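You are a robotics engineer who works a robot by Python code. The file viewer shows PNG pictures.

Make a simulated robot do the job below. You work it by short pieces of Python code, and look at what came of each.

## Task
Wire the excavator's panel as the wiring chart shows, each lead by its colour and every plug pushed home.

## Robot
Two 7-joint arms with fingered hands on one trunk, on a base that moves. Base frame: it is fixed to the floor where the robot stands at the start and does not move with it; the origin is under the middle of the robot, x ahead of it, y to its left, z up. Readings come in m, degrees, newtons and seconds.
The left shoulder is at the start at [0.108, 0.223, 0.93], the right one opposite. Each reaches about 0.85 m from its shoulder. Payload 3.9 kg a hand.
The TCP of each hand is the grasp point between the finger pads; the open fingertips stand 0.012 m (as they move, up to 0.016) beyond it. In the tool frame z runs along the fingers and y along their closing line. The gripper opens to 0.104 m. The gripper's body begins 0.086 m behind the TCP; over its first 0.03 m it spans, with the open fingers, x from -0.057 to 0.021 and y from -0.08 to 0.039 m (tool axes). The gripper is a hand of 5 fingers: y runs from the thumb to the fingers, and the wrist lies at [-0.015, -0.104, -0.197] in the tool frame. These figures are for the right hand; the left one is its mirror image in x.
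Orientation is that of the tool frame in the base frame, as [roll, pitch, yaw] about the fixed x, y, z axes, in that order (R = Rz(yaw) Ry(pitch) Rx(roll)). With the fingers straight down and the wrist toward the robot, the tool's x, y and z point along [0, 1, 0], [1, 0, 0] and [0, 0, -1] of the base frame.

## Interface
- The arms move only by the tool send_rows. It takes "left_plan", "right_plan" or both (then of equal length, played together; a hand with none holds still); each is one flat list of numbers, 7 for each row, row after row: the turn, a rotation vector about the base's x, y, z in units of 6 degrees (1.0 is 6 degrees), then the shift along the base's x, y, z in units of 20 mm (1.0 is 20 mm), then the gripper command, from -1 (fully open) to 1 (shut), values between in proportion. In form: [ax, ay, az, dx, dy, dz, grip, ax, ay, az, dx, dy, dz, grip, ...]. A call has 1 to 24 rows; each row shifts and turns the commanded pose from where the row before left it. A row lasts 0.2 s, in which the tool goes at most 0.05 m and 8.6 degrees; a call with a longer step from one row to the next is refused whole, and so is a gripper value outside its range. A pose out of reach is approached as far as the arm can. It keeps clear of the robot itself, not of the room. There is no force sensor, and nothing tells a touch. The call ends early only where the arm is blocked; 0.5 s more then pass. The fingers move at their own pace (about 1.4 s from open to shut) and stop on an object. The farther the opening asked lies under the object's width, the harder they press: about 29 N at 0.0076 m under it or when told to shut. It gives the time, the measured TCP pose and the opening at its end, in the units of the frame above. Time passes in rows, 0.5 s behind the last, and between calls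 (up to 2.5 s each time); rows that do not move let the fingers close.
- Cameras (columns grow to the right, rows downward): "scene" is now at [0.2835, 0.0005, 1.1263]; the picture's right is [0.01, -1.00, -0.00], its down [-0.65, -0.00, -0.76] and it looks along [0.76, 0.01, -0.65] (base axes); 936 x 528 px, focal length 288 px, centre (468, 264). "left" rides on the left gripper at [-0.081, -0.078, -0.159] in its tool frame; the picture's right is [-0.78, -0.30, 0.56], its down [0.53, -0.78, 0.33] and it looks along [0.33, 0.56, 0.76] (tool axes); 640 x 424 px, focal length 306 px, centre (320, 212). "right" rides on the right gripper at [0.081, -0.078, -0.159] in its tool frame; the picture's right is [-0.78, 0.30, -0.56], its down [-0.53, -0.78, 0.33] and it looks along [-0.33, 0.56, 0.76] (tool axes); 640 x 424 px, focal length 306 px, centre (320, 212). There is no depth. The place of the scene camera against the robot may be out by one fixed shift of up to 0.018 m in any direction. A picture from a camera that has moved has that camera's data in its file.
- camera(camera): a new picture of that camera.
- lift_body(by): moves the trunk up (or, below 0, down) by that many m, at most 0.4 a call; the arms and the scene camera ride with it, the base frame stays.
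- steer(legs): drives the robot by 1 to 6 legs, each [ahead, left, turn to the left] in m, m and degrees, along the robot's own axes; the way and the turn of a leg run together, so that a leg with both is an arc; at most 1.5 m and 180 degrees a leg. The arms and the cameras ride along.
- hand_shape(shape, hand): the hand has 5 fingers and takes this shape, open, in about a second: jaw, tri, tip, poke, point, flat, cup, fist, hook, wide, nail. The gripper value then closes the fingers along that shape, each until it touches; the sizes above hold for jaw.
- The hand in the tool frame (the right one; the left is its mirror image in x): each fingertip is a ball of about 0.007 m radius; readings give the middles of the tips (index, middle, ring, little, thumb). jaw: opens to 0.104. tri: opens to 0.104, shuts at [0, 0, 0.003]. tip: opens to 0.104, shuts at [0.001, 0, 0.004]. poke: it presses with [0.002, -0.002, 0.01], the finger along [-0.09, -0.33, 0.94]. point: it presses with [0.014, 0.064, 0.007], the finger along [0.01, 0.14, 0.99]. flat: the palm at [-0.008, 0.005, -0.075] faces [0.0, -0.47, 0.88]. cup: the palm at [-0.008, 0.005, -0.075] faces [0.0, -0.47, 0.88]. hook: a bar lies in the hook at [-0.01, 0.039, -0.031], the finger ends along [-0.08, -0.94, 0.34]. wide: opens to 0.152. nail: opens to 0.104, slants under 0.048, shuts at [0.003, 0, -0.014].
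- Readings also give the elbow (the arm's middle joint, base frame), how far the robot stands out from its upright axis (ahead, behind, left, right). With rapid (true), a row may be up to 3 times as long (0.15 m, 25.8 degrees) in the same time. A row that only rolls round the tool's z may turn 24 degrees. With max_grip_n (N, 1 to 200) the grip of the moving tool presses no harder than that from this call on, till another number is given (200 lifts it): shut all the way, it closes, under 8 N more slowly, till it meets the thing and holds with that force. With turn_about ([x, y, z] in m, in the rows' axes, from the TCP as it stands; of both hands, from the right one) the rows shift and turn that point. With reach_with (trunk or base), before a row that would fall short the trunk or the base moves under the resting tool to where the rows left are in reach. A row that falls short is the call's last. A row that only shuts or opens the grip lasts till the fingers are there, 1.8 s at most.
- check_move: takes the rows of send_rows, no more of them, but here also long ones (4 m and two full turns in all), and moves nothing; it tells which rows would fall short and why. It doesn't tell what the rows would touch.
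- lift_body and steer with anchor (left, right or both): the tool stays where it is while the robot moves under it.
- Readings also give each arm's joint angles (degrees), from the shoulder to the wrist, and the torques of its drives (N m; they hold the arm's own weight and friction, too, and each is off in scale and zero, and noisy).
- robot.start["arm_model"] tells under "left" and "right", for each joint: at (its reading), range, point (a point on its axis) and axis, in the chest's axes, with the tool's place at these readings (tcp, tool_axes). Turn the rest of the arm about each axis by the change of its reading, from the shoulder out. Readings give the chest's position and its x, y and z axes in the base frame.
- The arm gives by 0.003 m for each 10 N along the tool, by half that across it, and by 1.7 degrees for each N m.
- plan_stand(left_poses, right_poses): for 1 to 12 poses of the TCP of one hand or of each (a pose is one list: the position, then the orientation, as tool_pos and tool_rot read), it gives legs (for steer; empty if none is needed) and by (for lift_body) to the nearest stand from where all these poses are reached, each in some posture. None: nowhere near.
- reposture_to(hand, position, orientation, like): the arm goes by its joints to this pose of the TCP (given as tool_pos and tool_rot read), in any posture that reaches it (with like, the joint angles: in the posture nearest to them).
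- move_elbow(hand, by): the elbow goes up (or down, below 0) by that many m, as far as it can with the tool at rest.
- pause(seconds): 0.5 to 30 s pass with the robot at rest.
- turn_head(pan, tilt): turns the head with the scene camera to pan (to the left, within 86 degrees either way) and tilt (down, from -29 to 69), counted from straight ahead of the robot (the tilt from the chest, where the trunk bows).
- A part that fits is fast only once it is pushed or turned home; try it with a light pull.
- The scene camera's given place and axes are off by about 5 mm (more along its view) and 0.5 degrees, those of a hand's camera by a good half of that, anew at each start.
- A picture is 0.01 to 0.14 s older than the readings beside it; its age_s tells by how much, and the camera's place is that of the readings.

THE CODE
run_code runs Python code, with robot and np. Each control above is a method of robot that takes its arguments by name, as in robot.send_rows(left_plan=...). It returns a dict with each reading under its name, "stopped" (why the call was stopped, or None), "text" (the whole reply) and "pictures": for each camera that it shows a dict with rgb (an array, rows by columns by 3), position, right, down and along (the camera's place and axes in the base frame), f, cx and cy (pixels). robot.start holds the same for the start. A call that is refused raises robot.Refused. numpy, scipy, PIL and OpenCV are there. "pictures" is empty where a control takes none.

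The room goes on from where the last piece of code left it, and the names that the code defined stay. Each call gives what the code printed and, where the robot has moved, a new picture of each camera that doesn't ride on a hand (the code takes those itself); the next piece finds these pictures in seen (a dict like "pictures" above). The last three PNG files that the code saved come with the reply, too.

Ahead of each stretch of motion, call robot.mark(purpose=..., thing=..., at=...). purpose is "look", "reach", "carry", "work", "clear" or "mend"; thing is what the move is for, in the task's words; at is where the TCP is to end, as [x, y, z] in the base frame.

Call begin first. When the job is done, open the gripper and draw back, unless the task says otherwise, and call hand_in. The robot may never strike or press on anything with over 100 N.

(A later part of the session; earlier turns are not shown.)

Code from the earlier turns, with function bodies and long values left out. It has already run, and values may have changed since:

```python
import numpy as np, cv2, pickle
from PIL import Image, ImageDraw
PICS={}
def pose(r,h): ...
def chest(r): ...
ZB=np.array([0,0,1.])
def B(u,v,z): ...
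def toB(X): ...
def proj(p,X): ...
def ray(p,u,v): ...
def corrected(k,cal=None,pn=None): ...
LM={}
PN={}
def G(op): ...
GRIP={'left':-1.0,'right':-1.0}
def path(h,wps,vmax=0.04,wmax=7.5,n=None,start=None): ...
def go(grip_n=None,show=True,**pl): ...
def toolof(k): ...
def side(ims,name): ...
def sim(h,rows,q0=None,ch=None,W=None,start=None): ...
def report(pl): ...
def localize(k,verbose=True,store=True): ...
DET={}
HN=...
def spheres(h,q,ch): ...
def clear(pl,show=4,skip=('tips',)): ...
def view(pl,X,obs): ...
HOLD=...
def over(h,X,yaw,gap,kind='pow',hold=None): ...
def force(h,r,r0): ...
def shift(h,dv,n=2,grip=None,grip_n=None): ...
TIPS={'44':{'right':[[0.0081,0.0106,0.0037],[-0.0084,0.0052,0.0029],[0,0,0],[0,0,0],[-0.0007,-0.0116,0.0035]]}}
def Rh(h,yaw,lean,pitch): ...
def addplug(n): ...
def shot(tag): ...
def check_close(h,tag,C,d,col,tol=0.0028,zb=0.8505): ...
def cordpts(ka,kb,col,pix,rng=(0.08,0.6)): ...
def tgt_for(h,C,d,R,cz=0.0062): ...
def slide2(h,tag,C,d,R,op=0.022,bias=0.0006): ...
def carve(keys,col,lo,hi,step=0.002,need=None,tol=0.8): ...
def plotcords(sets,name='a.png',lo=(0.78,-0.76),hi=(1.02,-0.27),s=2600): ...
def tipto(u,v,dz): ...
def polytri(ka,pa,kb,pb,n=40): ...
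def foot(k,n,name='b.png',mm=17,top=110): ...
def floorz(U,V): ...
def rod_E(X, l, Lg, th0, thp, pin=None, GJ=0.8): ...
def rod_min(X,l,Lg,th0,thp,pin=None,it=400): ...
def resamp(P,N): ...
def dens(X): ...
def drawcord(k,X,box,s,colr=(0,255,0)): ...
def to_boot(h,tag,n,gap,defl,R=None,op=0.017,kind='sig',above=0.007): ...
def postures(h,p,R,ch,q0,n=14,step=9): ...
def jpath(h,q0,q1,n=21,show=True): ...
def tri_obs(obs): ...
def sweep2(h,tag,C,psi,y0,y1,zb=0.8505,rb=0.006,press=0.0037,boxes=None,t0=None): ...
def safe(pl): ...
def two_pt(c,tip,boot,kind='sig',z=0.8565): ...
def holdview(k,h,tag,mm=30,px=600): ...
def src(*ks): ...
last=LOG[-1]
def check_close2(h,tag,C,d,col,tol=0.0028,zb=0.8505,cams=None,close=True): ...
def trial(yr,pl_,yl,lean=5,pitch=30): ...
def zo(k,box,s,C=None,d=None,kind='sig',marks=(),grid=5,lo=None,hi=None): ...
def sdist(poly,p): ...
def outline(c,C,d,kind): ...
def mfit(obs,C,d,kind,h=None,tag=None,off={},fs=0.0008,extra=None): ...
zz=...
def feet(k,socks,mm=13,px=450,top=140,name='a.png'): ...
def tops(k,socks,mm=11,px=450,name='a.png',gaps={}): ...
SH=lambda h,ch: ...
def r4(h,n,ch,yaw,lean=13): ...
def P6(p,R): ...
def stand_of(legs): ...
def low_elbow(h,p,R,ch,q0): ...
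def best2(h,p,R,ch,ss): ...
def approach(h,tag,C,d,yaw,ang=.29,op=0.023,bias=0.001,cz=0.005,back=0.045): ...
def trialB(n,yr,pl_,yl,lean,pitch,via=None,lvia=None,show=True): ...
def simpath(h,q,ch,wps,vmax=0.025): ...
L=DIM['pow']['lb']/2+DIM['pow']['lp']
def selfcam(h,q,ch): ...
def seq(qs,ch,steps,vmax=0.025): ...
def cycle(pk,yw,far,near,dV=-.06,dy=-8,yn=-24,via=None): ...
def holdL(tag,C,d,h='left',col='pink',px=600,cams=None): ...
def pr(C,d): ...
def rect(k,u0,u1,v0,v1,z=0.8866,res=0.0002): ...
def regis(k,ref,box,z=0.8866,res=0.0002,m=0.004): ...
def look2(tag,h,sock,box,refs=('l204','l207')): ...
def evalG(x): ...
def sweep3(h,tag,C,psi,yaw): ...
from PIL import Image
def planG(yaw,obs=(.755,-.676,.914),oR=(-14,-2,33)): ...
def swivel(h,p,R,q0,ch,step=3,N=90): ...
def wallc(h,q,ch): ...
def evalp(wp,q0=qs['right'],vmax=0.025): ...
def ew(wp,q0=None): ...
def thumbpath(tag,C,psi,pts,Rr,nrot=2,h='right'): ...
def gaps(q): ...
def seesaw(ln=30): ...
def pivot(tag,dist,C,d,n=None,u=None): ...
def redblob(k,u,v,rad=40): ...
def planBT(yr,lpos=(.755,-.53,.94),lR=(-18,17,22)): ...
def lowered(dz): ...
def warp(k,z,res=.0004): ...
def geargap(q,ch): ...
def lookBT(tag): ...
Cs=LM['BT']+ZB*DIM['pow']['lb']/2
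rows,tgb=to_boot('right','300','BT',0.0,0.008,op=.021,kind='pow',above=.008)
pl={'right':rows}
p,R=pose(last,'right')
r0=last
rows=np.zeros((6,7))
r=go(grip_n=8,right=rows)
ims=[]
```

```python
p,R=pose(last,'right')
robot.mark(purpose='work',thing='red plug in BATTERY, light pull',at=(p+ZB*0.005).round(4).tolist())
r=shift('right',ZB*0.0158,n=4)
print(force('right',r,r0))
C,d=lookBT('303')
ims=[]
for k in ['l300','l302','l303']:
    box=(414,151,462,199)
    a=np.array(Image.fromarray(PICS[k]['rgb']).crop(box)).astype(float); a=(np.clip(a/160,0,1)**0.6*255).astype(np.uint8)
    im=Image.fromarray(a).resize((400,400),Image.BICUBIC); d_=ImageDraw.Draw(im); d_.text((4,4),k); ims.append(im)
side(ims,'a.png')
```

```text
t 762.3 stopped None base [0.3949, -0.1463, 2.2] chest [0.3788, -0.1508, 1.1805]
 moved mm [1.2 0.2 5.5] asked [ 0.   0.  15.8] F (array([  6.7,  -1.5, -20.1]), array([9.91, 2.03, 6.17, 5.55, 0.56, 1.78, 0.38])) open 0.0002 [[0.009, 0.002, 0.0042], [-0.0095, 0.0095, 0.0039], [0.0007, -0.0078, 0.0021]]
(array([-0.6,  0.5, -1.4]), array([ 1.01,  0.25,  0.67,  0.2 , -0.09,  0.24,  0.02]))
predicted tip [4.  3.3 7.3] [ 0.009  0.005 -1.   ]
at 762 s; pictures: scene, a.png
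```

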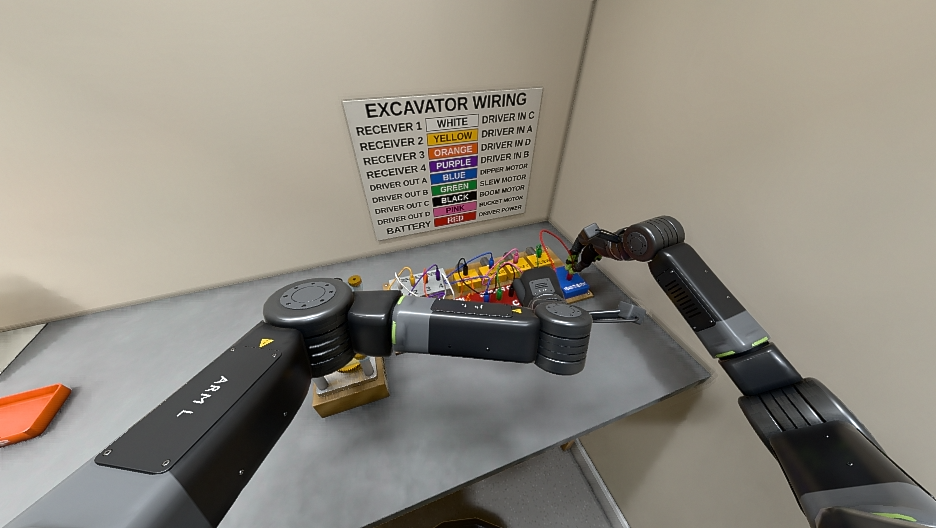

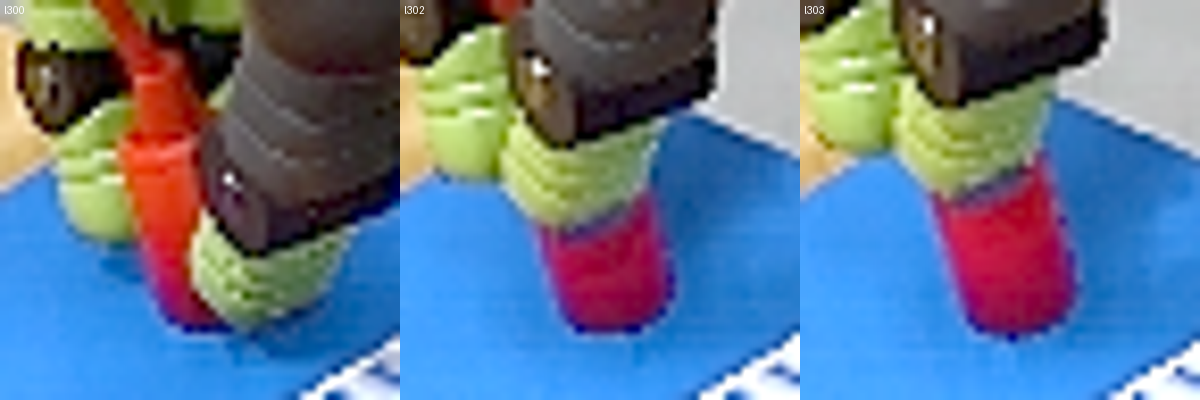

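```python
ch=chest(last)
p0,R0=pose(last,'right'); print(toB(p0))
Cl,dl=pose(last,'left')[0]+pose(last,'left')[1]@HOLD['left'][0], pose(last,'left')[1]@HOLD['left'][1]
Cl,dl=holdL('304',Cl,dl,col='red')
def planP(yaw,obs=(.755,-.735,.914),oR=(-14,-2,33),via=(.785,-.738,.972),lag=8,verbose=True):
    pL,RL=over('left',LM['PW'],yaw,.011,'pow')
    rr=path('right',[(p0+B(0,-.001,.025),R0,G(.024),0.02),(p0+B(-.010,-.008,.052),R0,G(.024),0.03),(B(*via),Rh('right',-16,4,22),G(.024)),(B(*obs),Rh('right',*oR),G(.024),0.025)],vmax=0.035)
    rr=np.vstack([[0,0,0,0,0,0,G(.024)],rr]); rr[:,6]=G(.024)
    ll=path('left',[(pL+B(-.04,.018,.018),RL,1,0.02),(pL+B(-.014,.004,.004),RL,1,0.011),(pL,RL,1,0.007)])
    n=max(len(rr),len(ll)+lag)
    pad=lambda x,i,g0:np.vstack([np.tile([0,0,0,0,0,0,g0],(i,1)),x,np.tile([0,0,0,0,0,0,x[-1,6]],(n-i-len(x),1))])
    pl=dict(right=pad(rr,0,GRIP['right']),left=pad(ll,n-len(ll),1)); report(pl); clear(pl,6); view(pl,LM['PW']+ZB*0.008,'right'); print(toB(pL).round(4),toB(RL[:,2]).round(2),len(rr),len(ll))
    print('wall',min(gaps(x[0])[0][0] for x in sim('right',pl['right'])),min(gaps(x[0])[0][1] for x in sim('right',pl['right'])),'gear',min(geargap(x[0],ch)[:3] for x in sim('left',pl['left']))); print()
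    return pl,pL,RL
for obs,oR in [((.755,-.735,.914),(-14,-2,33)),((.765,-.735,.914),(-20,-2,33)),((.765,-.735,.914),(-25,4,30)),((.775,-.745,.93),(-20,4,30))]:
    planP(-34,obs,oR)
```

```text
[ 0.8331 -0.7214  0.9231]
fit n [14] rms 1.04 C [ 0.7417 -0.5772  0.9562] d [ 0.143 -0.103 -0.984] sd mm [0.6  0.22 0.57] deg [0.8 1.1]
in tool [1.2 0.8 8.1] [ 0.18 -0.26  0.95]
right 19 q [  7.  51. -10. 114.  14. -41.  39.] elbow end [ 0.27 -0.73  0.97] minV -0.762 minZ 0.971 wrist [ 0.56 -0.7   1.02] err 0.0 margin 30.0
left 19 q [ 79. -14. -83.  47.  56. -48.  54.] elbow end [ 0.68 -0.23  1.11] minV -0.226 minZ 1.102 wrist [ 0.78 -0.51  1.1 ] err 0.0 margin 9.0
[(0.013, 'l:pOD', 15, 'little'), (0.015, 'r:wallR', 6, 'elbow'), (0.02, 'arms', 7, ('cam', 'cam')), (0.027, 'l:pOC', 15, 'little'), (0.049, 'l:pOB', 11, 'little'), (0.052, 'l:pBucket', 18, 'little')]
right cam sees at [165. 161.] dist 0.23 elev 29.0 az -8 [(0.031, 'l:thumb'), (0.044, 'l:fing'), (0.049, 'r:wrist')]
head [(0.007, 'l:thumb'), (0.02, 'l:thenar'), (0.026, 'l:wrist')]
[ 0.8324 -0.6404  0.9241] [-0.13 -0.28 -0.95] 10 11
wall 0.025 0.067 gear (np.float64(0.062), np.float64(0.0784), np.float64(0.0965))

right 19 q [ 11.  47. -13. 114.   5. -48.  44.] elbow end [ 0.28 -0.72  0.96] minV -0.762 minZ 0.956 wrist [ 0.58 -0.68  1.03] err 0.0 margin 29.0
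left 19 q [ 79. -14. -83.  47.  56. -48.  54.] elbow end [ 0.68 -0.23  1.11] minV -0.226 minZ 1.102 wrist [ 0.78 -0.51  1.1 ] err 0.0 margin 9.0
[(0.013, 'l:pOD', 15, 'little'), (0.015, 'r:wallR', 6, 'elbow'), (0.02, 'arms', 8, ('thenar', 'cam')), (0.027, 'l:pOC', 15, 'little'), (0.049, 'l:pOB', 11, 'little'), (0.052, 'l:pBucket', 18, 'little')]
right cam sees at [149. 171.] dist 0.212 elev 31.0 az -12 [(0.027, 'l:thumb'), (0.044, 'l:fing'), (0.049, 'r:wrist')]
head [(0.007, 'l:thumb'), (0.02, 'l:thenar'), (0.026, 'l:wrist')]
[ 0.8324 -0.6404  0.9241] [-0.13 -0.28 -0.95] 10 11
wall 0.025 0.066 gear (np.float64(0.062), np.float64(0.0784), np.float64(0.0965))

right 19 q [ 12.  47. -13. 114.  10. -51.  46.] elbow end [ 0.29 -0.73  0.96] minV -0.761 minZ 0.959 wrist [ 0.58 -0.68  1.03] err 0.0 margin 30.0
left 19 q [ 79. -14. -83.  47.  56. -48.  54.] elbow end [ 0.68 -0.23  1.11] minV -0.226 minZ 1.102 wrist [ 0.78 -0.51  1.1 ] err 0.0 margin 9.0
[(0.013, 'l:pOD', 15, 'little'), (0.016, 'r:wallR', 6, 'elbow'), (0.024, 'arms', 8, ('thenar', 'cam')), (0.027, 'l:pOC', 15, 'little'), (0.049, 'l:pOB', 11, 'little'), (0.052, 'l:pBucket', 18, 'little')]
right cam sees at [143. 184.] dist 0.214 elev 36.0 az -11 [(0.024, 'l:thumb'), (0.044, 'l:fing'), (0.046, 'l:thenar')]
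head [(0.007, 'l:thumb'), (0.02, 'l:thenar'), (0.026, 'l:wrist')]
[ 0.8324 -0.6404  0.9241] [-0.13 -0.28 -0.95] 10 11
wall 0.025 0.066 gear (np.float64(0.062), np.float64(0.0784), np.float64(0.0965))

right 19 q [ 15.  51. -13. 111.  20. -46.  40.] elbow end [ 0.29 -0.74  0.98] minV -0.761 minZ 0.978 wrist [ 0.59 -0.71  1.05] err 0.0 margin 33.0
left 19 q [ 79. -14. -83.  47.  56. -48.  54.] elbow end [ 0.68 -0.23  1.11] minV -0.226 minZ 1.102 wrist [ 0.78 -0.51  1.1 ] err 0.0 margin 9.0
[(0.013, 'l:pOD', 15, 'little'), (0.016, 'r:wallR', 5, 'elbow'), (0.02, 'arms', 10, ('cam', 'cam')), (0.027, 'l:pOC', 15, 'little'), (0.049, 'l:pOB', 11, 'little'), (0.052, 'l:pBucket', 18, 'little')]
right cam sees at [126. 202.] dist 0.223 elev 39.0 az -4 [(0.024, 'l:thumb'), (0.043, 'l:fing'), (0.045, 'l:thenar')]
head [(0.007, 'l:thumb'), (0.02, 'l:thenar'), (0.026, 'l:wrist')]
[ 0.8324 -0.6404  0.9241] [-0.13 -0.28 -0.95] 9 11
wall 0.026 0.067 gear (np.float64(0.062), np.float64(0.0784), np.float64(0.0965))
at 762 s; pictures: a.png
```

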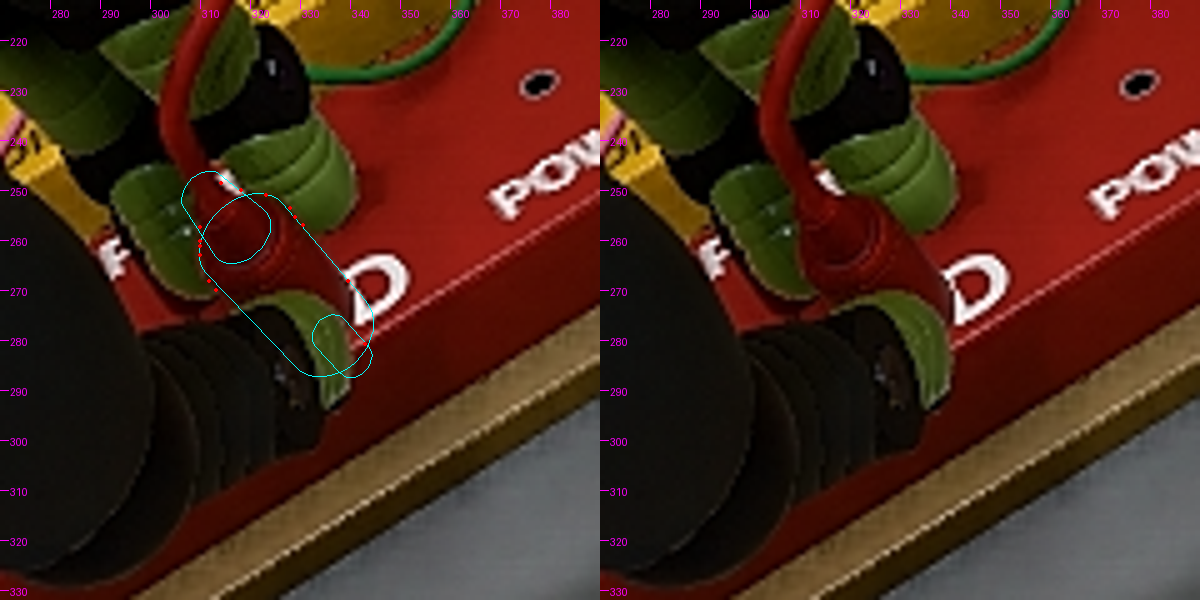

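```python
ks=[k for k in ['l293','l294','l295','l297','l304'] if k in PICS]
ims=[];ims2=[]
for k in ks[-4:]:
    t,R=toolof(k) if k in PN else (None,None)
    box=(285,225,365,305)
    a=np.array(Image.fromarray(PICS[k]['rgb']).crop(box)).astype(float); a=(np.clip(a/190,0,1)**0.7*255).astype(np.uint8)
    im=Image.fromarray(a).resize((400,400),Image.BICUBIC); ImageDraw.Draw(im).text((4,4),k); ims.append(im)
    ims2.append(zo(k,box,5,t+R@HOLD['left'][0],R@HOLD['left'][1],'pow') if t is not None else im)
o=Image.new('RGB',(1600,800))
for i in range(len(ims)): o.paste(ims[i],(400*i,0)); o.paste(ims2[i].resize((400,400)),(400*i,400))
o.save('a.png'); print(HOLD['left'])
for k in ks: print(k,np.array(PICS[k]['state']['left_fingertips'])[[0,1,4]].tolist(),PICS[k]['state']['left_opening'])
```

```text
(array([0.0001, 0.0004, 0.0045]), array([ 0.3098, -0.05  ,  0.9495]))
Traceback (most recent call last):
  File "code609", line 12, in <module>
    for k in ks: print(k,np.array(PICS[k]['state']['left_fingertips'])[[0,1,4]].tolist(),PICS[k]['state']['left_opening'])
                                  ~~~~~~~~~~~~~~~~^^^^^^^^^^^^^^^^^^^
KeyError: 'left_fingertips'
at 762 s; pictures: a.png
```

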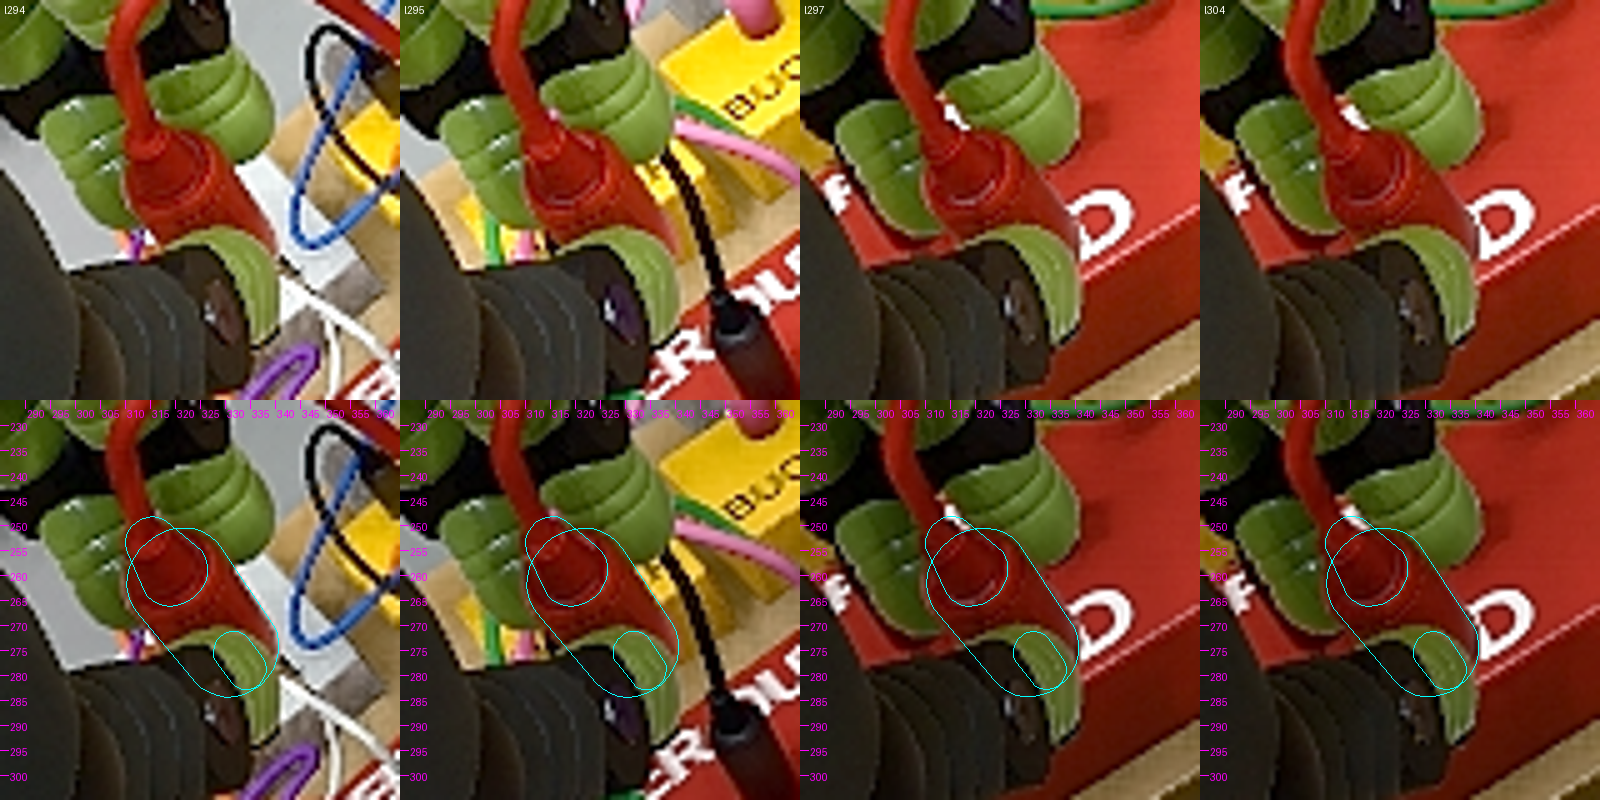

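```python
t,R=toolof('l304'); C=t+R@HOLD['left'][0]; d=R@HOLD['left'][1]
print(proj(corrected('r304'),C),proj(corrected('s304'),C))
Image.fromarray(PICS['r304']['rgb']).resize((1280,848),Image.BICUBIC).save('a.png')
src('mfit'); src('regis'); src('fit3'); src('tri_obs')
```

```text
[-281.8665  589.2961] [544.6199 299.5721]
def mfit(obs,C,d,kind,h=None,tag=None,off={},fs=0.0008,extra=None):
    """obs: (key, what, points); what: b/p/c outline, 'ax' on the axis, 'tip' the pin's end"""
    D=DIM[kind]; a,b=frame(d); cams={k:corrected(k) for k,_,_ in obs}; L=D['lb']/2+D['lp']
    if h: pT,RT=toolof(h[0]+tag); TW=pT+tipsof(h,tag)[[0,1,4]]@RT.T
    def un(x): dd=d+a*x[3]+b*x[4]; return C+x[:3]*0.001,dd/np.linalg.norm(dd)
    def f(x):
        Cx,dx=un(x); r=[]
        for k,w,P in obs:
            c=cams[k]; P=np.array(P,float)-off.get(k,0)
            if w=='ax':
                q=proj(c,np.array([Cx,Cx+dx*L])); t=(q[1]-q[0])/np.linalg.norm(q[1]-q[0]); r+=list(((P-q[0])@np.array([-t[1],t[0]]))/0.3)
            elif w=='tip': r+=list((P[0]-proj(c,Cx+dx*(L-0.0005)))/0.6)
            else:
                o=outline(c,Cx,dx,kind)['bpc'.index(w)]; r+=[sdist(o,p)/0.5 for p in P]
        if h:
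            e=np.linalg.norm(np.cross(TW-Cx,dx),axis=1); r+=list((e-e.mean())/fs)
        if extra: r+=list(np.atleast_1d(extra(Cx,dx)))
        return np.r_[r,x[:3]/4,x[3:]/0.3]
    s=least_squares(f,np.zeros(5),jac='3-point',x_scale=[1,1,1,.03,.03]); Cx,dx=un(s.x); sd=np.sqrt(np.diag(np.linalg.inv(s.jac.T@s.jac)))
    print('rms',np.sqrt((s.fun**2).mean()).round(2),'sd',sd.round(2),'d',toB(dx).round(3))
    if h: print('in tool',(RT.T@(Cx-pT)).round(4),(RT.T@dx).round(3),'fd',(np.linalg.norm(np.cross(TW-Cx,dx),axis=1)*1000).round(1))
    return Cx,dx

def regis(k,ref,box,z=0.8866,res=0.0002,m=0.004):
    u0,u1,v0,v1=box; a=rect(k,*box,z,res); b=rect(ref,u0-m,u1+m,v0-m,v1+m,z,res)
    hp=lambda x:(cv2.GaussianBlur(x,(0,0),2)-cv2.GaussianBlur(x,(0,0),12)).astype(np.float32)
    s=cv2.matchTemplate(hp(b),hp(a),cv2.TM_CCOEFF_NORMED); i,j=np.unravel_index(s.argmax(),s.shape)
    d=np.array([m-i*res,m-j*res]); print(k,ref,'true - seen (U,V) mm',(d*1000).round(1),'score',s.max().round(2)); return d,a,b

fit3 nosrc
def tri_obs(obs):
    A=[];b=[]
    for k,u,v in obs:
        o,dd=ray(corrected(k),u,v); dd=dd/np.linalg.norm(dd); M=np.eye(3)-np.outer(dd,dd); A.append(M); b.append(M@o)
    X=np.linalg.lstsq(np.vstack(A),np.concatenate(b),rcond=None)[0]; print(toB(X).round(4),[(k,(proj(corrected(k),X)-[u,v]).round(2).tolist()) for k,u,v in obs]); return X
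at 762 s; pictures: a.png
```

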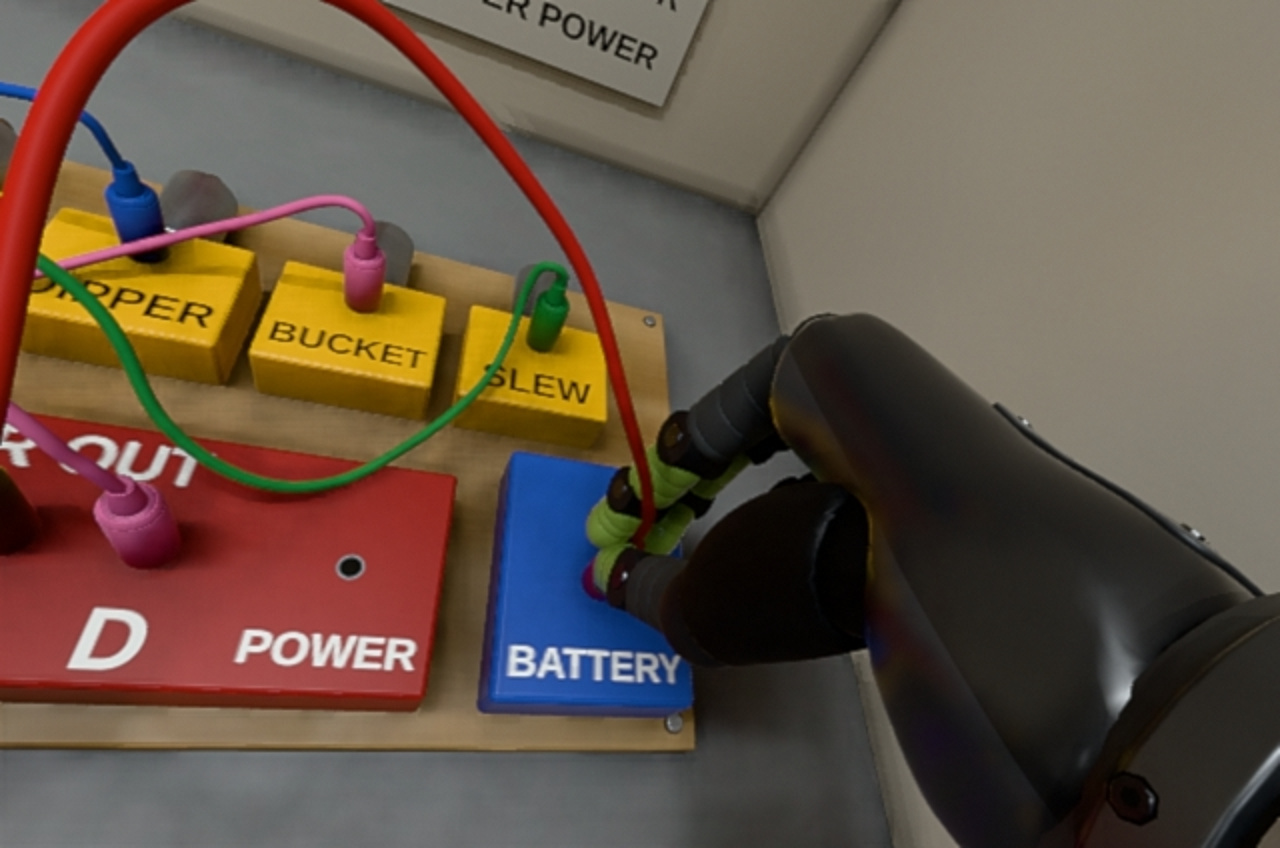

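```python
import io,contextlib
ch=chest(last); p0,R0=pose(last,'right')
def mk(yaw,obs,oR,via,vR,lag,lv=(-.04,.018,.018)):
    pL,RL=over('left',LM['PW'],yaw,.011,'pow')
    rr=path('right',[(p0+B(0,-.001,.022),R0,G(.024),0.02),(p0+B(-.012,-.006,.043),R0,G(.024),0.03),(B(*via),Rh('right',*vR),G(.024)),(B(*obs),Rh('right',*oR),G(.024),0.025)],vmax=0.035)
    rr=np.vstack([[0,0,0,0,0,0,G(.024)],rr]); rr[:,6]=G(.024)
    ll=path('left',[(pL+B(*lv),RL,1,0.02),(pL+B(-.014,.004,.004),RL,1,0.011),(pL,RL,1,0.007)])
    n=max(len(rr),len(ll)+lag)
    pad=lambda x,i,g0:np.vstack([np.tile([0,0,0,0,0,0,g0],(i,1)),x,np.tile([0,0,0,0,0,0,x[-1,6]],(n-i-len(x),1))])
    return dict(right=pad(rr,0,GRIP['right']),left=pad(ll,n-len(ll),1)),pL,RL
def armgap(pl):
    S={h:[spheres(h,x[0],ch) for x in sim(h,pl[h])] for h in pl}; g=[]
    for (A,ra),(Bb,rb) in zip(S['left'],S['right']): g.append((np.linalg.norm(A[:,None]-Bb[None],axis=2)-ra[:,None]-rb[None]).min())
    return np.round(g,3)
for via,vR in [((.785,-.738,.955),(-16,4,22)),((.785,-.742,.955),(-14,4,28)),((.785,-.745,.95),(-16,-2,26))]:
  for obs,oR in [((.755,-.742,.914),(-14,-2,33)),((.755,-.748,.914),(-18,-2,33))]:
    for lag in (4,7):
        pl,pL,RL=mk(-34,obs,oR,via,vR,lag); g=armgap(pl); o=sim('right',pl['right'])
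        print(via,vR,obs,oR,lag,len(g),g.min(),g.argmin(),g[-1],round(min(x[1][1] for x in o),3),min(gaps(x[0])[0][0] for x in o))
print(toB(corrected('r304')['position']),toB(corrected('l304')['position']))
```

```text
(0.785, -0.738, 0.955) (-16, 4, 22) (0.755, -0.742, 0.914) (-14, -2, 33) 4 15 0.0 6 0.088 -0.759 0.028
(0.785, -0.738, 0.955) (-16, 4, 22) (0.755, -0.742, 0.914) (-14, -2, 33) 7 18 0.029 7 0.088 -0.759 0.028
(0.785, -0.738, 0.955) (-16, 4, 22) (0.755, -0.748, 0.914) (-18, -2, 33) 4 15 -0.0 6 0.082 -0.759 0.028
(0.785, -0.738, 0.955) (-16, 4, 22) (0.755, -0.748, 0.914) (-18, -2, 33) 7 18 0.03 7 0.082 -0.759 0.028
(0.785, -0.742, 0.955) (-14, 4, 28) (0.755, -0.742, 0.914) (-14, -2, 33) 4 15 0.002 6 0.088 -0.757 0.029
(0.785, -0.742, 0.955) (-14, 4, 28) (0.755, -0.742, 0.914) (-14, -2, 33) 7 18 0.021 7 0.088 -0.757 0.029
(0.785, -0.742, 0.955) (-14, 4, 28) (0.755, -0.748, 0.914) (-18, -2, 33) 4 15 0.002 6 0.082 -0.757 0.029
(0.785, -0.742, 0.955) (-14, 4, 28) (0.755, -0.748, 0.914) (-18, -2, 33) 7 18 0.022 7 0.082 -0.757 0.029
(0.785, -0.745, 0.95) (-16, -2, 26) (0.755, -0.742, 0.914) (-14, -2, 33) 4 15 -0.001 6 0.088 -0.757 0.03
(0.785, -0.745, 0.95) (-16, -2, 26) (0.755, -0.742, 0.914) (-14, -2, 33) 7 18 0.026 7 0.088 -0.757 0.03
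(0.785, -0.745, 0.95) (-16, -2, 26) (0.755, -0.748, 0.914) (-18, -2, 33) 4 15 -0.002 6 0.082 -0.757 0.03
(0.785, -0.745, 0.95) (-16, -2, 26) (0.755, -0.748, 0.914) (-18, -2, 33) 7 18 0.027 7 0.082 -0.757 0.03
[ 0.7621 -0.6538  1.0877] [ 0.5859 -0.5813  1.092 ]
at 762 s; pictures: none, as the robot has not moved
```

```python
Lp=np.array([(858,305),(830,278),(780,250),(730,226),(680,213),(630,208),(590,210),(568,222),(566,245),(585,272),(615,298),(642,330),(651,365),(642,402),(620,440),(611,470),(620,497)])/2
Rp=np.array([(640,540),(648,500),(632,430),(610,350),(585,270),(550,205),(500,140),(440,65),(380,10),(270,-35),(150,0),(100,45),(55,120),(25,220),(8,330),(-5,450),(-15,600)])/2
tt=np.linspace(0,len(Rp)-1,300); Rd=np.c_[np.interp(tt,np.arange(len(Rp)),Rp[:,0]),np.interp(tt,np.arange(len(Rp)),Rp[:,1])]
cl,cr=corrected('l304'),corrected('r304'); cord=[]
for i,(u,v) in enumerate(Lp):
    o1,d1=ray(cl,u,v); d1=d1/np.linalg.norm(d1); res=[]
    for u2,v2 in Rd:
        o2,d2=ray(cr,u2,v2); d2=d2/np.linalg.norm(d2); s=np.linalg.lstsq(np.c_[d1,-d2],o2-o1,rcond=None)[0]; res.append((np.linalg.norm(o1+d1*s[0]-o2-d2*s[1]),o1+d1*s[0]))
    e=np.array([x[0] for x in res]); j=[j for j in range(1,len(e)-1) if e[j]<e[j-1] and e[j]<e[j+1] and e[j]<0.004]
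    print(i,[(round(tt[k],1),toB(res[k][1]).round(3).tolist()) for k in j])
    if j: cord.append(res[min(j,key=lambda k:abs(tt[k]-i))][1])
cord=np.array(cord)
pl,pL,RL=mk(-34,(.755,-.742,.914),(-14,-2,33),(.785,-.738,.955),(-16,4,22),7)
for i,x in enumerate(sim('right',pl['right'])[:11]):
    X,rr=spheres('right',x[0],ch); D=np.linalg.norm(X[:,None]-cord[None],axis=2)-rr[:,None]; a,b=np.unravel_index(D.argmin(),D.shape)
    ic=[k for k,nn in enumerate(HN) if nn in('cam','bracket')]
    print(i,HN[a],D.min().round(3),'cam',D[ic].min().round(3),toB(X[HN.index('cam')]).round(3))
```

```text
0 []
1 [(np.float64(1.2), [0.841, -0.715, 0.949])]
2 [(np.float64(2.4), [0.854, -0.702, 0.97])]
3 [(np.float64(3.6), [0.867, -0.687, 0.989])]
4 [(np.float64(5.2), [0.88, -0.671, 1.003])]
5 [(np.float64(6.7), [0.887, -0.651, 1.016]), (np.float64(14.7), [0.788, -0.628, 1.041])]
6 [(np.float64(8.1), [0.89, -0.633, 1.025]), (np.float64(12.2), [0.814, -0.62, 1.041])]
7 [(np.float64(8.8), [0.89, -0.621, 1.025]), (np.float64(10.8), [0.84, -0.614, 1.036])]
8 [(np.float64(8.5), [0.926, -0.619, 1.007]), (np.float64(11.5), [0.841, -0.609, 1.028])]
9 [(np.float64(7.5), [0.993, -0.628, 0.969]), (np.float64(13.1), [0.822, -0.609, 1.02])]
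10 [(np.float64(6.6), [1.057, -0.647, 0.918]), (np.float64(14.7), [0.803, -0.612, 1.012])]
11 [(np.float64(6.0), [1.166, -0.672, 0.833]), (np.float64(15.8), [0.789, -0.613, 1.001])]
12 [(np.float64(5.8), [1.407, -0.697, 0.669])]
13 []
14 [(np.float64(15.5), [0.813, -0.586, 0.952])]
15 [(np.float64(6.3), [-1.152, -0.626, 2.247]), (np.float64(15.4), [0.825, -0.575, 0.933])]
16 [(np.float64(6.2), [-0.353, -0.619, 1.779]), (np.float64(15.6), [0.821, -0.572, 0.92])]
0 fing 0.009 cam 0.082 [ 0.749 -0.654  1.099]
1 tips 0.002 cam 0.09 [ 0.749 -0.654  1.108]
2 tips -0.001 cam 0.113 [ 0.745 -0.657  1.131]
3 tips 0.018 cam 0.123 [ 0.724 -0.655  1.135]
4 tips 0.029 cam 0.119 [ 0.698 -0.644  1.116]
5 tips 0.04 cam 0.118 [ 0.673 -0.635  1.093]
6 fing 0.05 cam 0.122 [ 0.65  -0.628  1.066]
7 fing 0.055 cam 0.131 [ 0.629 -0.622  1.028]
8 fing 0.059 cam 0.138 [ 0.62  -0.62   1.009]
9 fing 0.059 cam 0.138 [ 0.62  -0.62   1.009]
10 fing 0.059 cam 0.138 [ 0.62  -0.62   1.009]
at 762 s; pictures: none, as the robot has not moved
```

```python
def mk(yaw,obs,oR,via,vR,lag,lv=(-.04,.018,.018)):
    pL,RL=over('left',LM['PW'],yaw,.011,'pow')
    rr=path('right',[(p0+B(-.002,-.005,.018),R0,G(.024),0.018),(p0+B(-.016,-.013,.038),R0,G(.024),0.03),(B(*via),Rh('right',*vR),G(.024)),(B(*obs),Rh('right',*oR),G(.024),0.025)],vmax=0.035)
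    rr=np.vstack([[0,0,0,0,0,0,G(.024)],rr]); rr[:,6]=G(.024)
    ll=path('left',[(pL+B(*lv),RL,1,0.02),(pL+B(-.014,.004,.004),RL,1,0.011),(pL,RL,1,0.007)])
    n=max(len(rr),len(ll)+lag)
    pad=lambda x,i,g0:np.vstack([np.tile([0,0,0,0,0,0,g0],(i,1)),x,np.tile([0,0,0,0,0,0,x[-1,6]],(n-i-len(x),1))])
    return dict(right=pad(rr,0,GRIP['right']),left=pad(ll,n-len(ll),1)),pL,RL
addplug('BT')
pl,pL,RL=mk(-34,(.757,-.738,.914),(-15,-2,33),(.785,-.738,.955),(-16,4,22),7)
report(pl); clear(pl,8); print(armgap(pl)); view(pl,LM['PW']+ZB*.008,'right')
print('wall',min(gaps(x[0])[0][0] for x in sim('right',pl['right'])),'gear',min(geargap(x[0],ch)[:3] for x in sim('left',pl['left'])))
if safe(pl):
    robot.mark(purpose='carry',thing='red plug to driver POWER',at=pL.round(4).tolist())
    r=go(**pl)
    shot('305')
    side([Image.fromarray(PICS['l305']['rgb']),Image.fromarray(PICS['r305']['rgb'])],'b.png')
    t,R=toolof('l305'); C=t+R@HOLD['left'][0]; d=R@HOLD['left'][1]; print('predicted tip',((toB(C+d*L)-toB(LM['PW']))*1000).round(1),toB(d).round(3))
    zz('305',C,d,'pow',[LM['PW']],cams='lr',mm=30,px=700)
```

```text
right 18 q [  8.  50. -11. 114.  13. -42.  39.] elbow end [ 0.27 -0.73  0.97] minV -0.759 minZ 0.969 wrist [ 0.56 -0.7   1.02] err 0.0 margin 30.0
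left 18 q [ 79. -14. -83.  47.  56. -48.  54.] elbow end [ 0.68 -0.23  1.11] minV -0.226 minZ 1.102 wrist [ 0.78 -0.51  1.1 ] err 0.0 margin 9.0
[(-0.018, 'r:pBT', 0, 'tips'), (0.013, 'l:pOD', 14, 'little'), (0.018, 'r:wallR', 5, 'elbow'), (0.027, 'arms', 7, ('cam', 'cam')), (0.027, 'l:pOC', 14, 'little'), (0.049, 'l:pOB', 10, 'little'), (0.051, 'l:pBT', 17, 'fing'), (0.052, 'l:pBucket', 17, 'little')]
[0.06  0.066 0.084 0.085 0.07  0.048 0.03  0.027 0.04  0.047 0.059 0.073 0.074 0.075 0.077 0.08  0.083 0.084]
right cam sees at [158. 160.] dist 0.226 elev 29.0 az -7 [(0.03, 'l:thumb'), (0.044, 'l:fing'), (0.049, 'r:wrist')]
head [(0.007, 'l:thumb'), (0.02, 'l:thenar'), (0.026, 'l:wrist')]
wall 0.028 gear (np.float64(0.062), np.float64(0.0784), np.float64(0.0965))
safe
t 767.8 stopped None base [0.3949, -0.1463, 2.2] chest [0.3781, -0.1502, 1.1793]
  right [0.9447, -0.478, 0.9138] [146.8, 1.8, 91.3] open 0.0244 q [7.9, 50.0, -10.6, 113.9, 12.5, -42.0, 39.2] elbow [0.4765, -0.6163, 0.9662]
  left [0.9843, -0.3612, 0.9217] [177.0, 17.9, 72.8] open 0.0066 q [79.5, -14.1, -83.3, 46.3, 56.0, -48.6, 54.3] elbow [0.7172, -0.0081, 1.1146]
predicted tip [-0.   0.2  9.8] [ 0.001  0.003 -1.   ]
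at 768 s; pictures: scene, b.png, a.png
```

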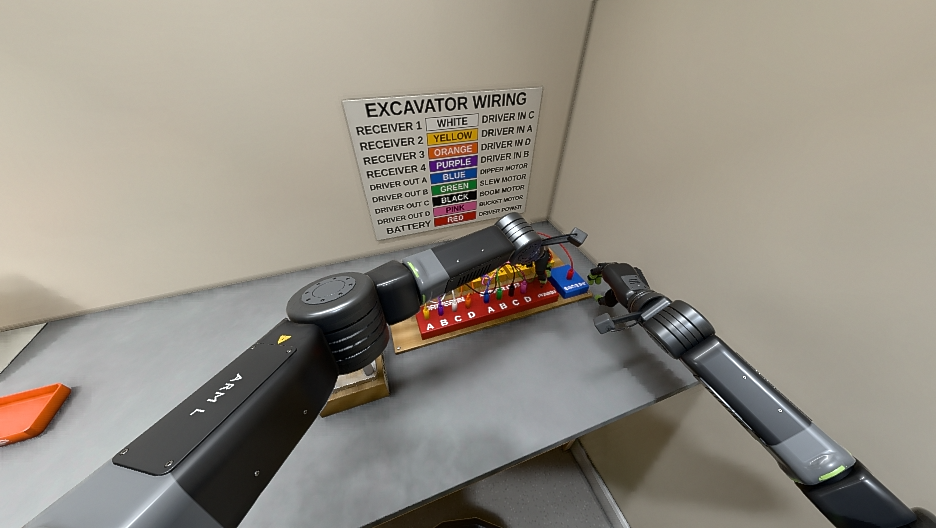

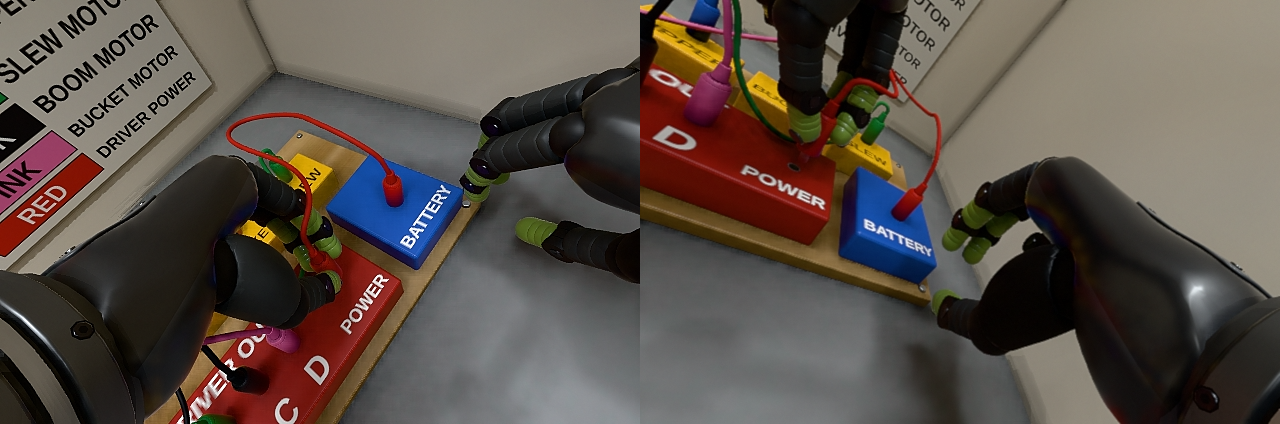

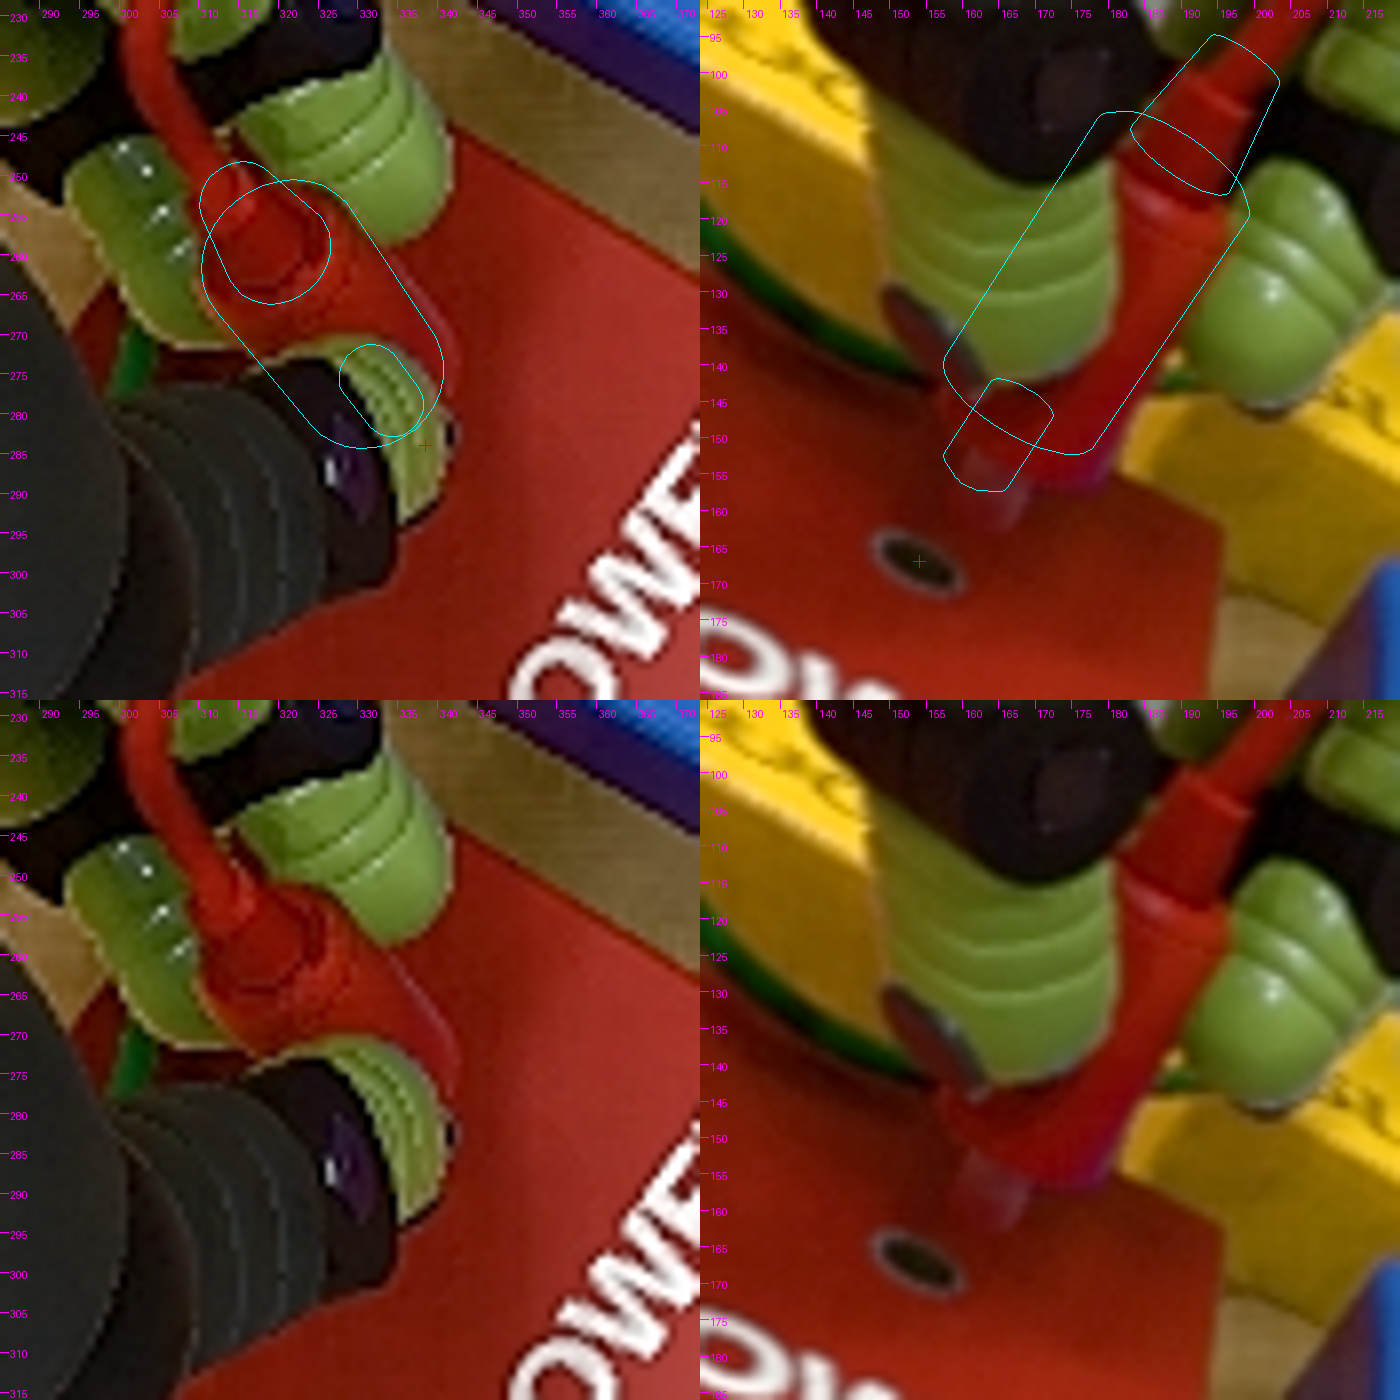

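```python
for c in 'lrs': localize(c+'305'); print(list(DET.get(c+'305',{})))
def enh(k,box,s,mode='rgb',lo=0,hi=140,g=0.7):
    a=np.array(Image.fromarray(PICS[k]['rgb']).crop(box)).astype(float)
    if mode=='b': a=np.repeat(a[...,2:3],3,2)
    if mode=='r': a=np.repeat(a[...,0:1],3,2)
    if mode=='g': a=np.repeat(a[...,1:2],3,2)
    a=(np.clip((a-lo)/(hi-lo),0,1)**g*255).astype(np.uint8)
    im=Image.fromarray(a).resize((int((box[2]-box[0])*s),int((box[3]-box[1])*s)),Image.BICUBIC); dr=ImageDraw.Draw(im)
    for u in range(box[0],box[2]):
        if u%5==0: dr.line([((u-box[0])*s,0),((u-box[0])*s,8)],fill=(0,255,255)); dr.text(((u-box[0])*s+2,8),str(u),fill=(0,255,255))
    for v in range(box[1],box[3]):
        if v%5==0: dr.line([(0,(v-box[1])*s),(8,(v-box[1])*s)],fill=(0,255,255)); dr.text((10,(v-box[1])*s-5),str(v),fill=(0,255,255))
    return im
side([enh('r305',(140,125,190,175),14),enh('r305',(140,125,190,175),14,'b',0,45,1)],'a.png')
side([enh('l305',(300,240,350,290),14,hi=170,g=1),enh('r305',(165,90,215,140),14,hi=170,g=1)],'b.png')
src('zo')
```

```text
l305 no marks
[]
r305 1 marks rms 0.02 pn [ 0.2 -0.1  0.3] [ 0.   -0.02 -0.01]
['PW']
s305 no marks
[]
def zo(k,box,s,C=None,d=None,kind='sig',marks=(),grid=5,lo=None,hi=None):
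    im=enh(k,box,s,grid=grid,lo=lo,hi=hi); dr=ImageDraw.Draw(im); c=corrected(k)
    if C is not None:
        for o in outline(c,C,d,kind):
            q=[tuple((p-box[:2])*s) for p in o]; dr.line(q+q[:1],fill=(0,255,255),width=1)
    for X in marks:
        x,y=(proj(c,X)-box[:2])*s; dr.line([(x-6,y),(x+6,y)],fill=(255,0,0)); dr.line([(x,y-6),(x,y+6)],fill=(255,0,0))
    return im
at 768 s; pictures: a.png, b.png
```

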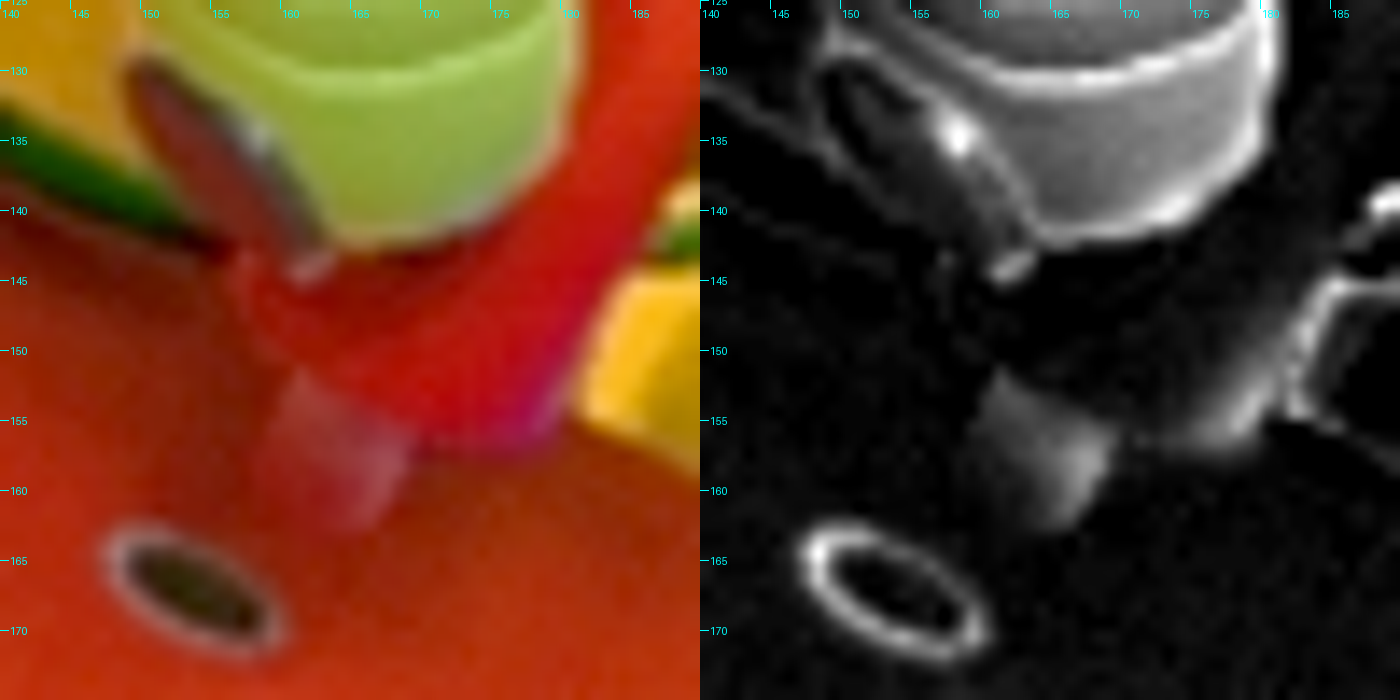

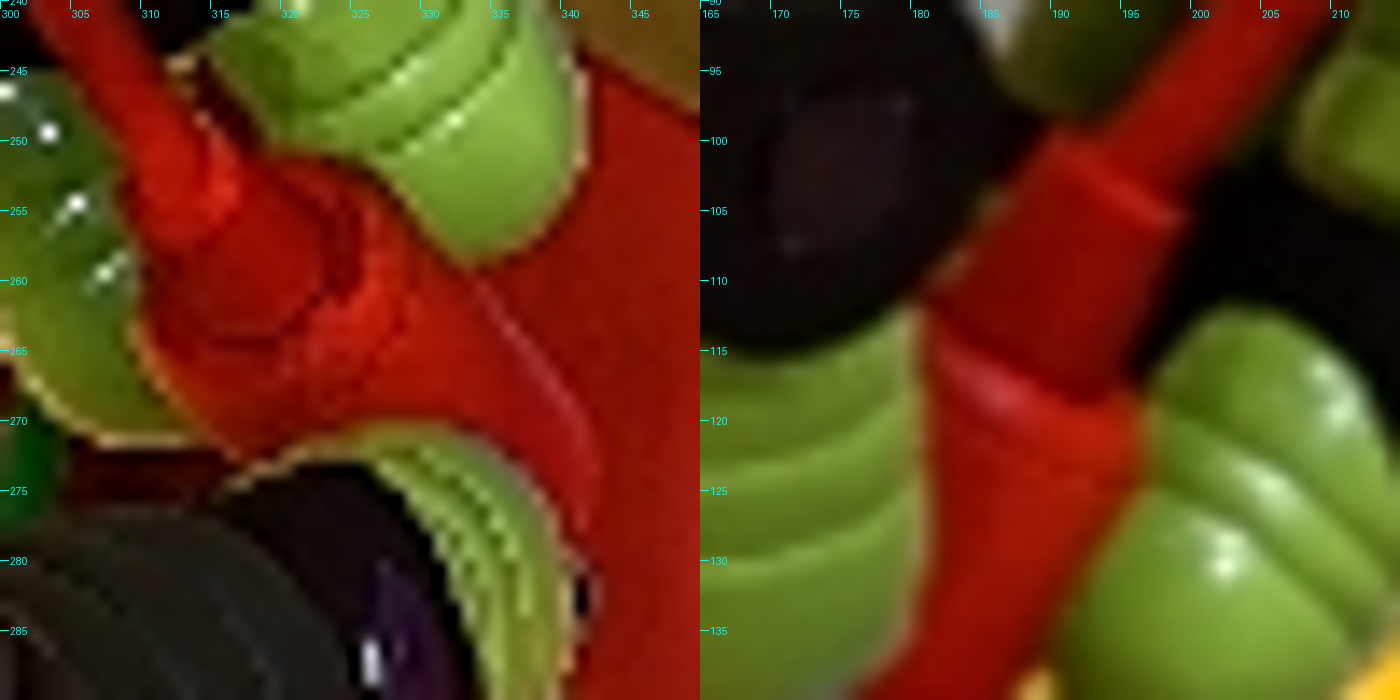

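```python
enh2=enh
def enh(k,box,s,mode='rgb',lo=None,hi=None,g=0.8,grid=5):
    box=tuple(int(round(x)) for x in box)
    a=np.array(Image.fromarray(PICS[k]['rgb']).crop(box))
    return enh2(k,box,s,mode,0 if lo is None else lo,max(60,np.percentile(a,99.5)) if hi is None else hi,g)
for ref in ['r305','r304','l297','r297']:
    try:
        d_,a,b=regis('l305',ref,(.802,.822,-.662,-.612))
    except Exception as e: print(ref,e)
for k in ['r304','l297','r297']: print(k,list(DET.get(k,{})))
t,R=toolof('l305'); C=t+R@HOLD['left'][0]; d=R@HOLD['left'][1]
obs=[('r305','b',[(196.5,124.5),(192.5,131),(188.5,138),(185,144),(182.2,149.5),(180,154),(176,157.5),(171,156.8),(165,154),(160.5,150.5),(157.3,146),(156.6,143.5),(196.8,119.8)]),
('r305','c',[(189.3,99.8),(185,106),(199.3,106),(197,112),(195,117)]),
('r305','p',[(160.5,152.8),(158.6,157.5),(169.3,157),(167.3,161),(164,163)]),
('l305','b',[(334.5,260),(338,264.5),(341,269),(342.7,274),(328,253.5),(324,251.5),(310,264),(312,268),(316,271.8)])]
C,d=mfit(obs,C,d,'pow','left','305')
print('tip',((toB(C+d*L)-toB(LM['PW']))*1000).round(1),'centre',((toB(C)-toB(LM['PW']))*1000).round(1))
zz('305',C,d,'pow',[LM['PW']],cams='lr',mm=26,px=700)
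```

```text
l305 r305 true - seen (U,V) mm [-1.8  0.2] score 0.92
l305 r304 true - seen (U,V) mm [1. 0.] score 0.97
l305 l297 true - seen (U,V) mm [-1.   0.2] score 0.89
l305 r297 true - seen (U,V) mm [-1.2  0. ] score 0.96
r304 []
l297 ['PW', 'BT']
r297 ['PW', 'BT']
rms 0.78 sd [0.35 0.07 0.25 0.02 0.02] d [-0.082 -0.046 -0.996]
in tool [0.0011 0.0017 0.0081] [ 0.225 -0.092  0.97 ] fd [12.5 12.1 12.3]
tip [-0.7 -1.8  6.2] centre [ 1.1 -0.7 28.4]
at 768 s; pictures: a.png
```

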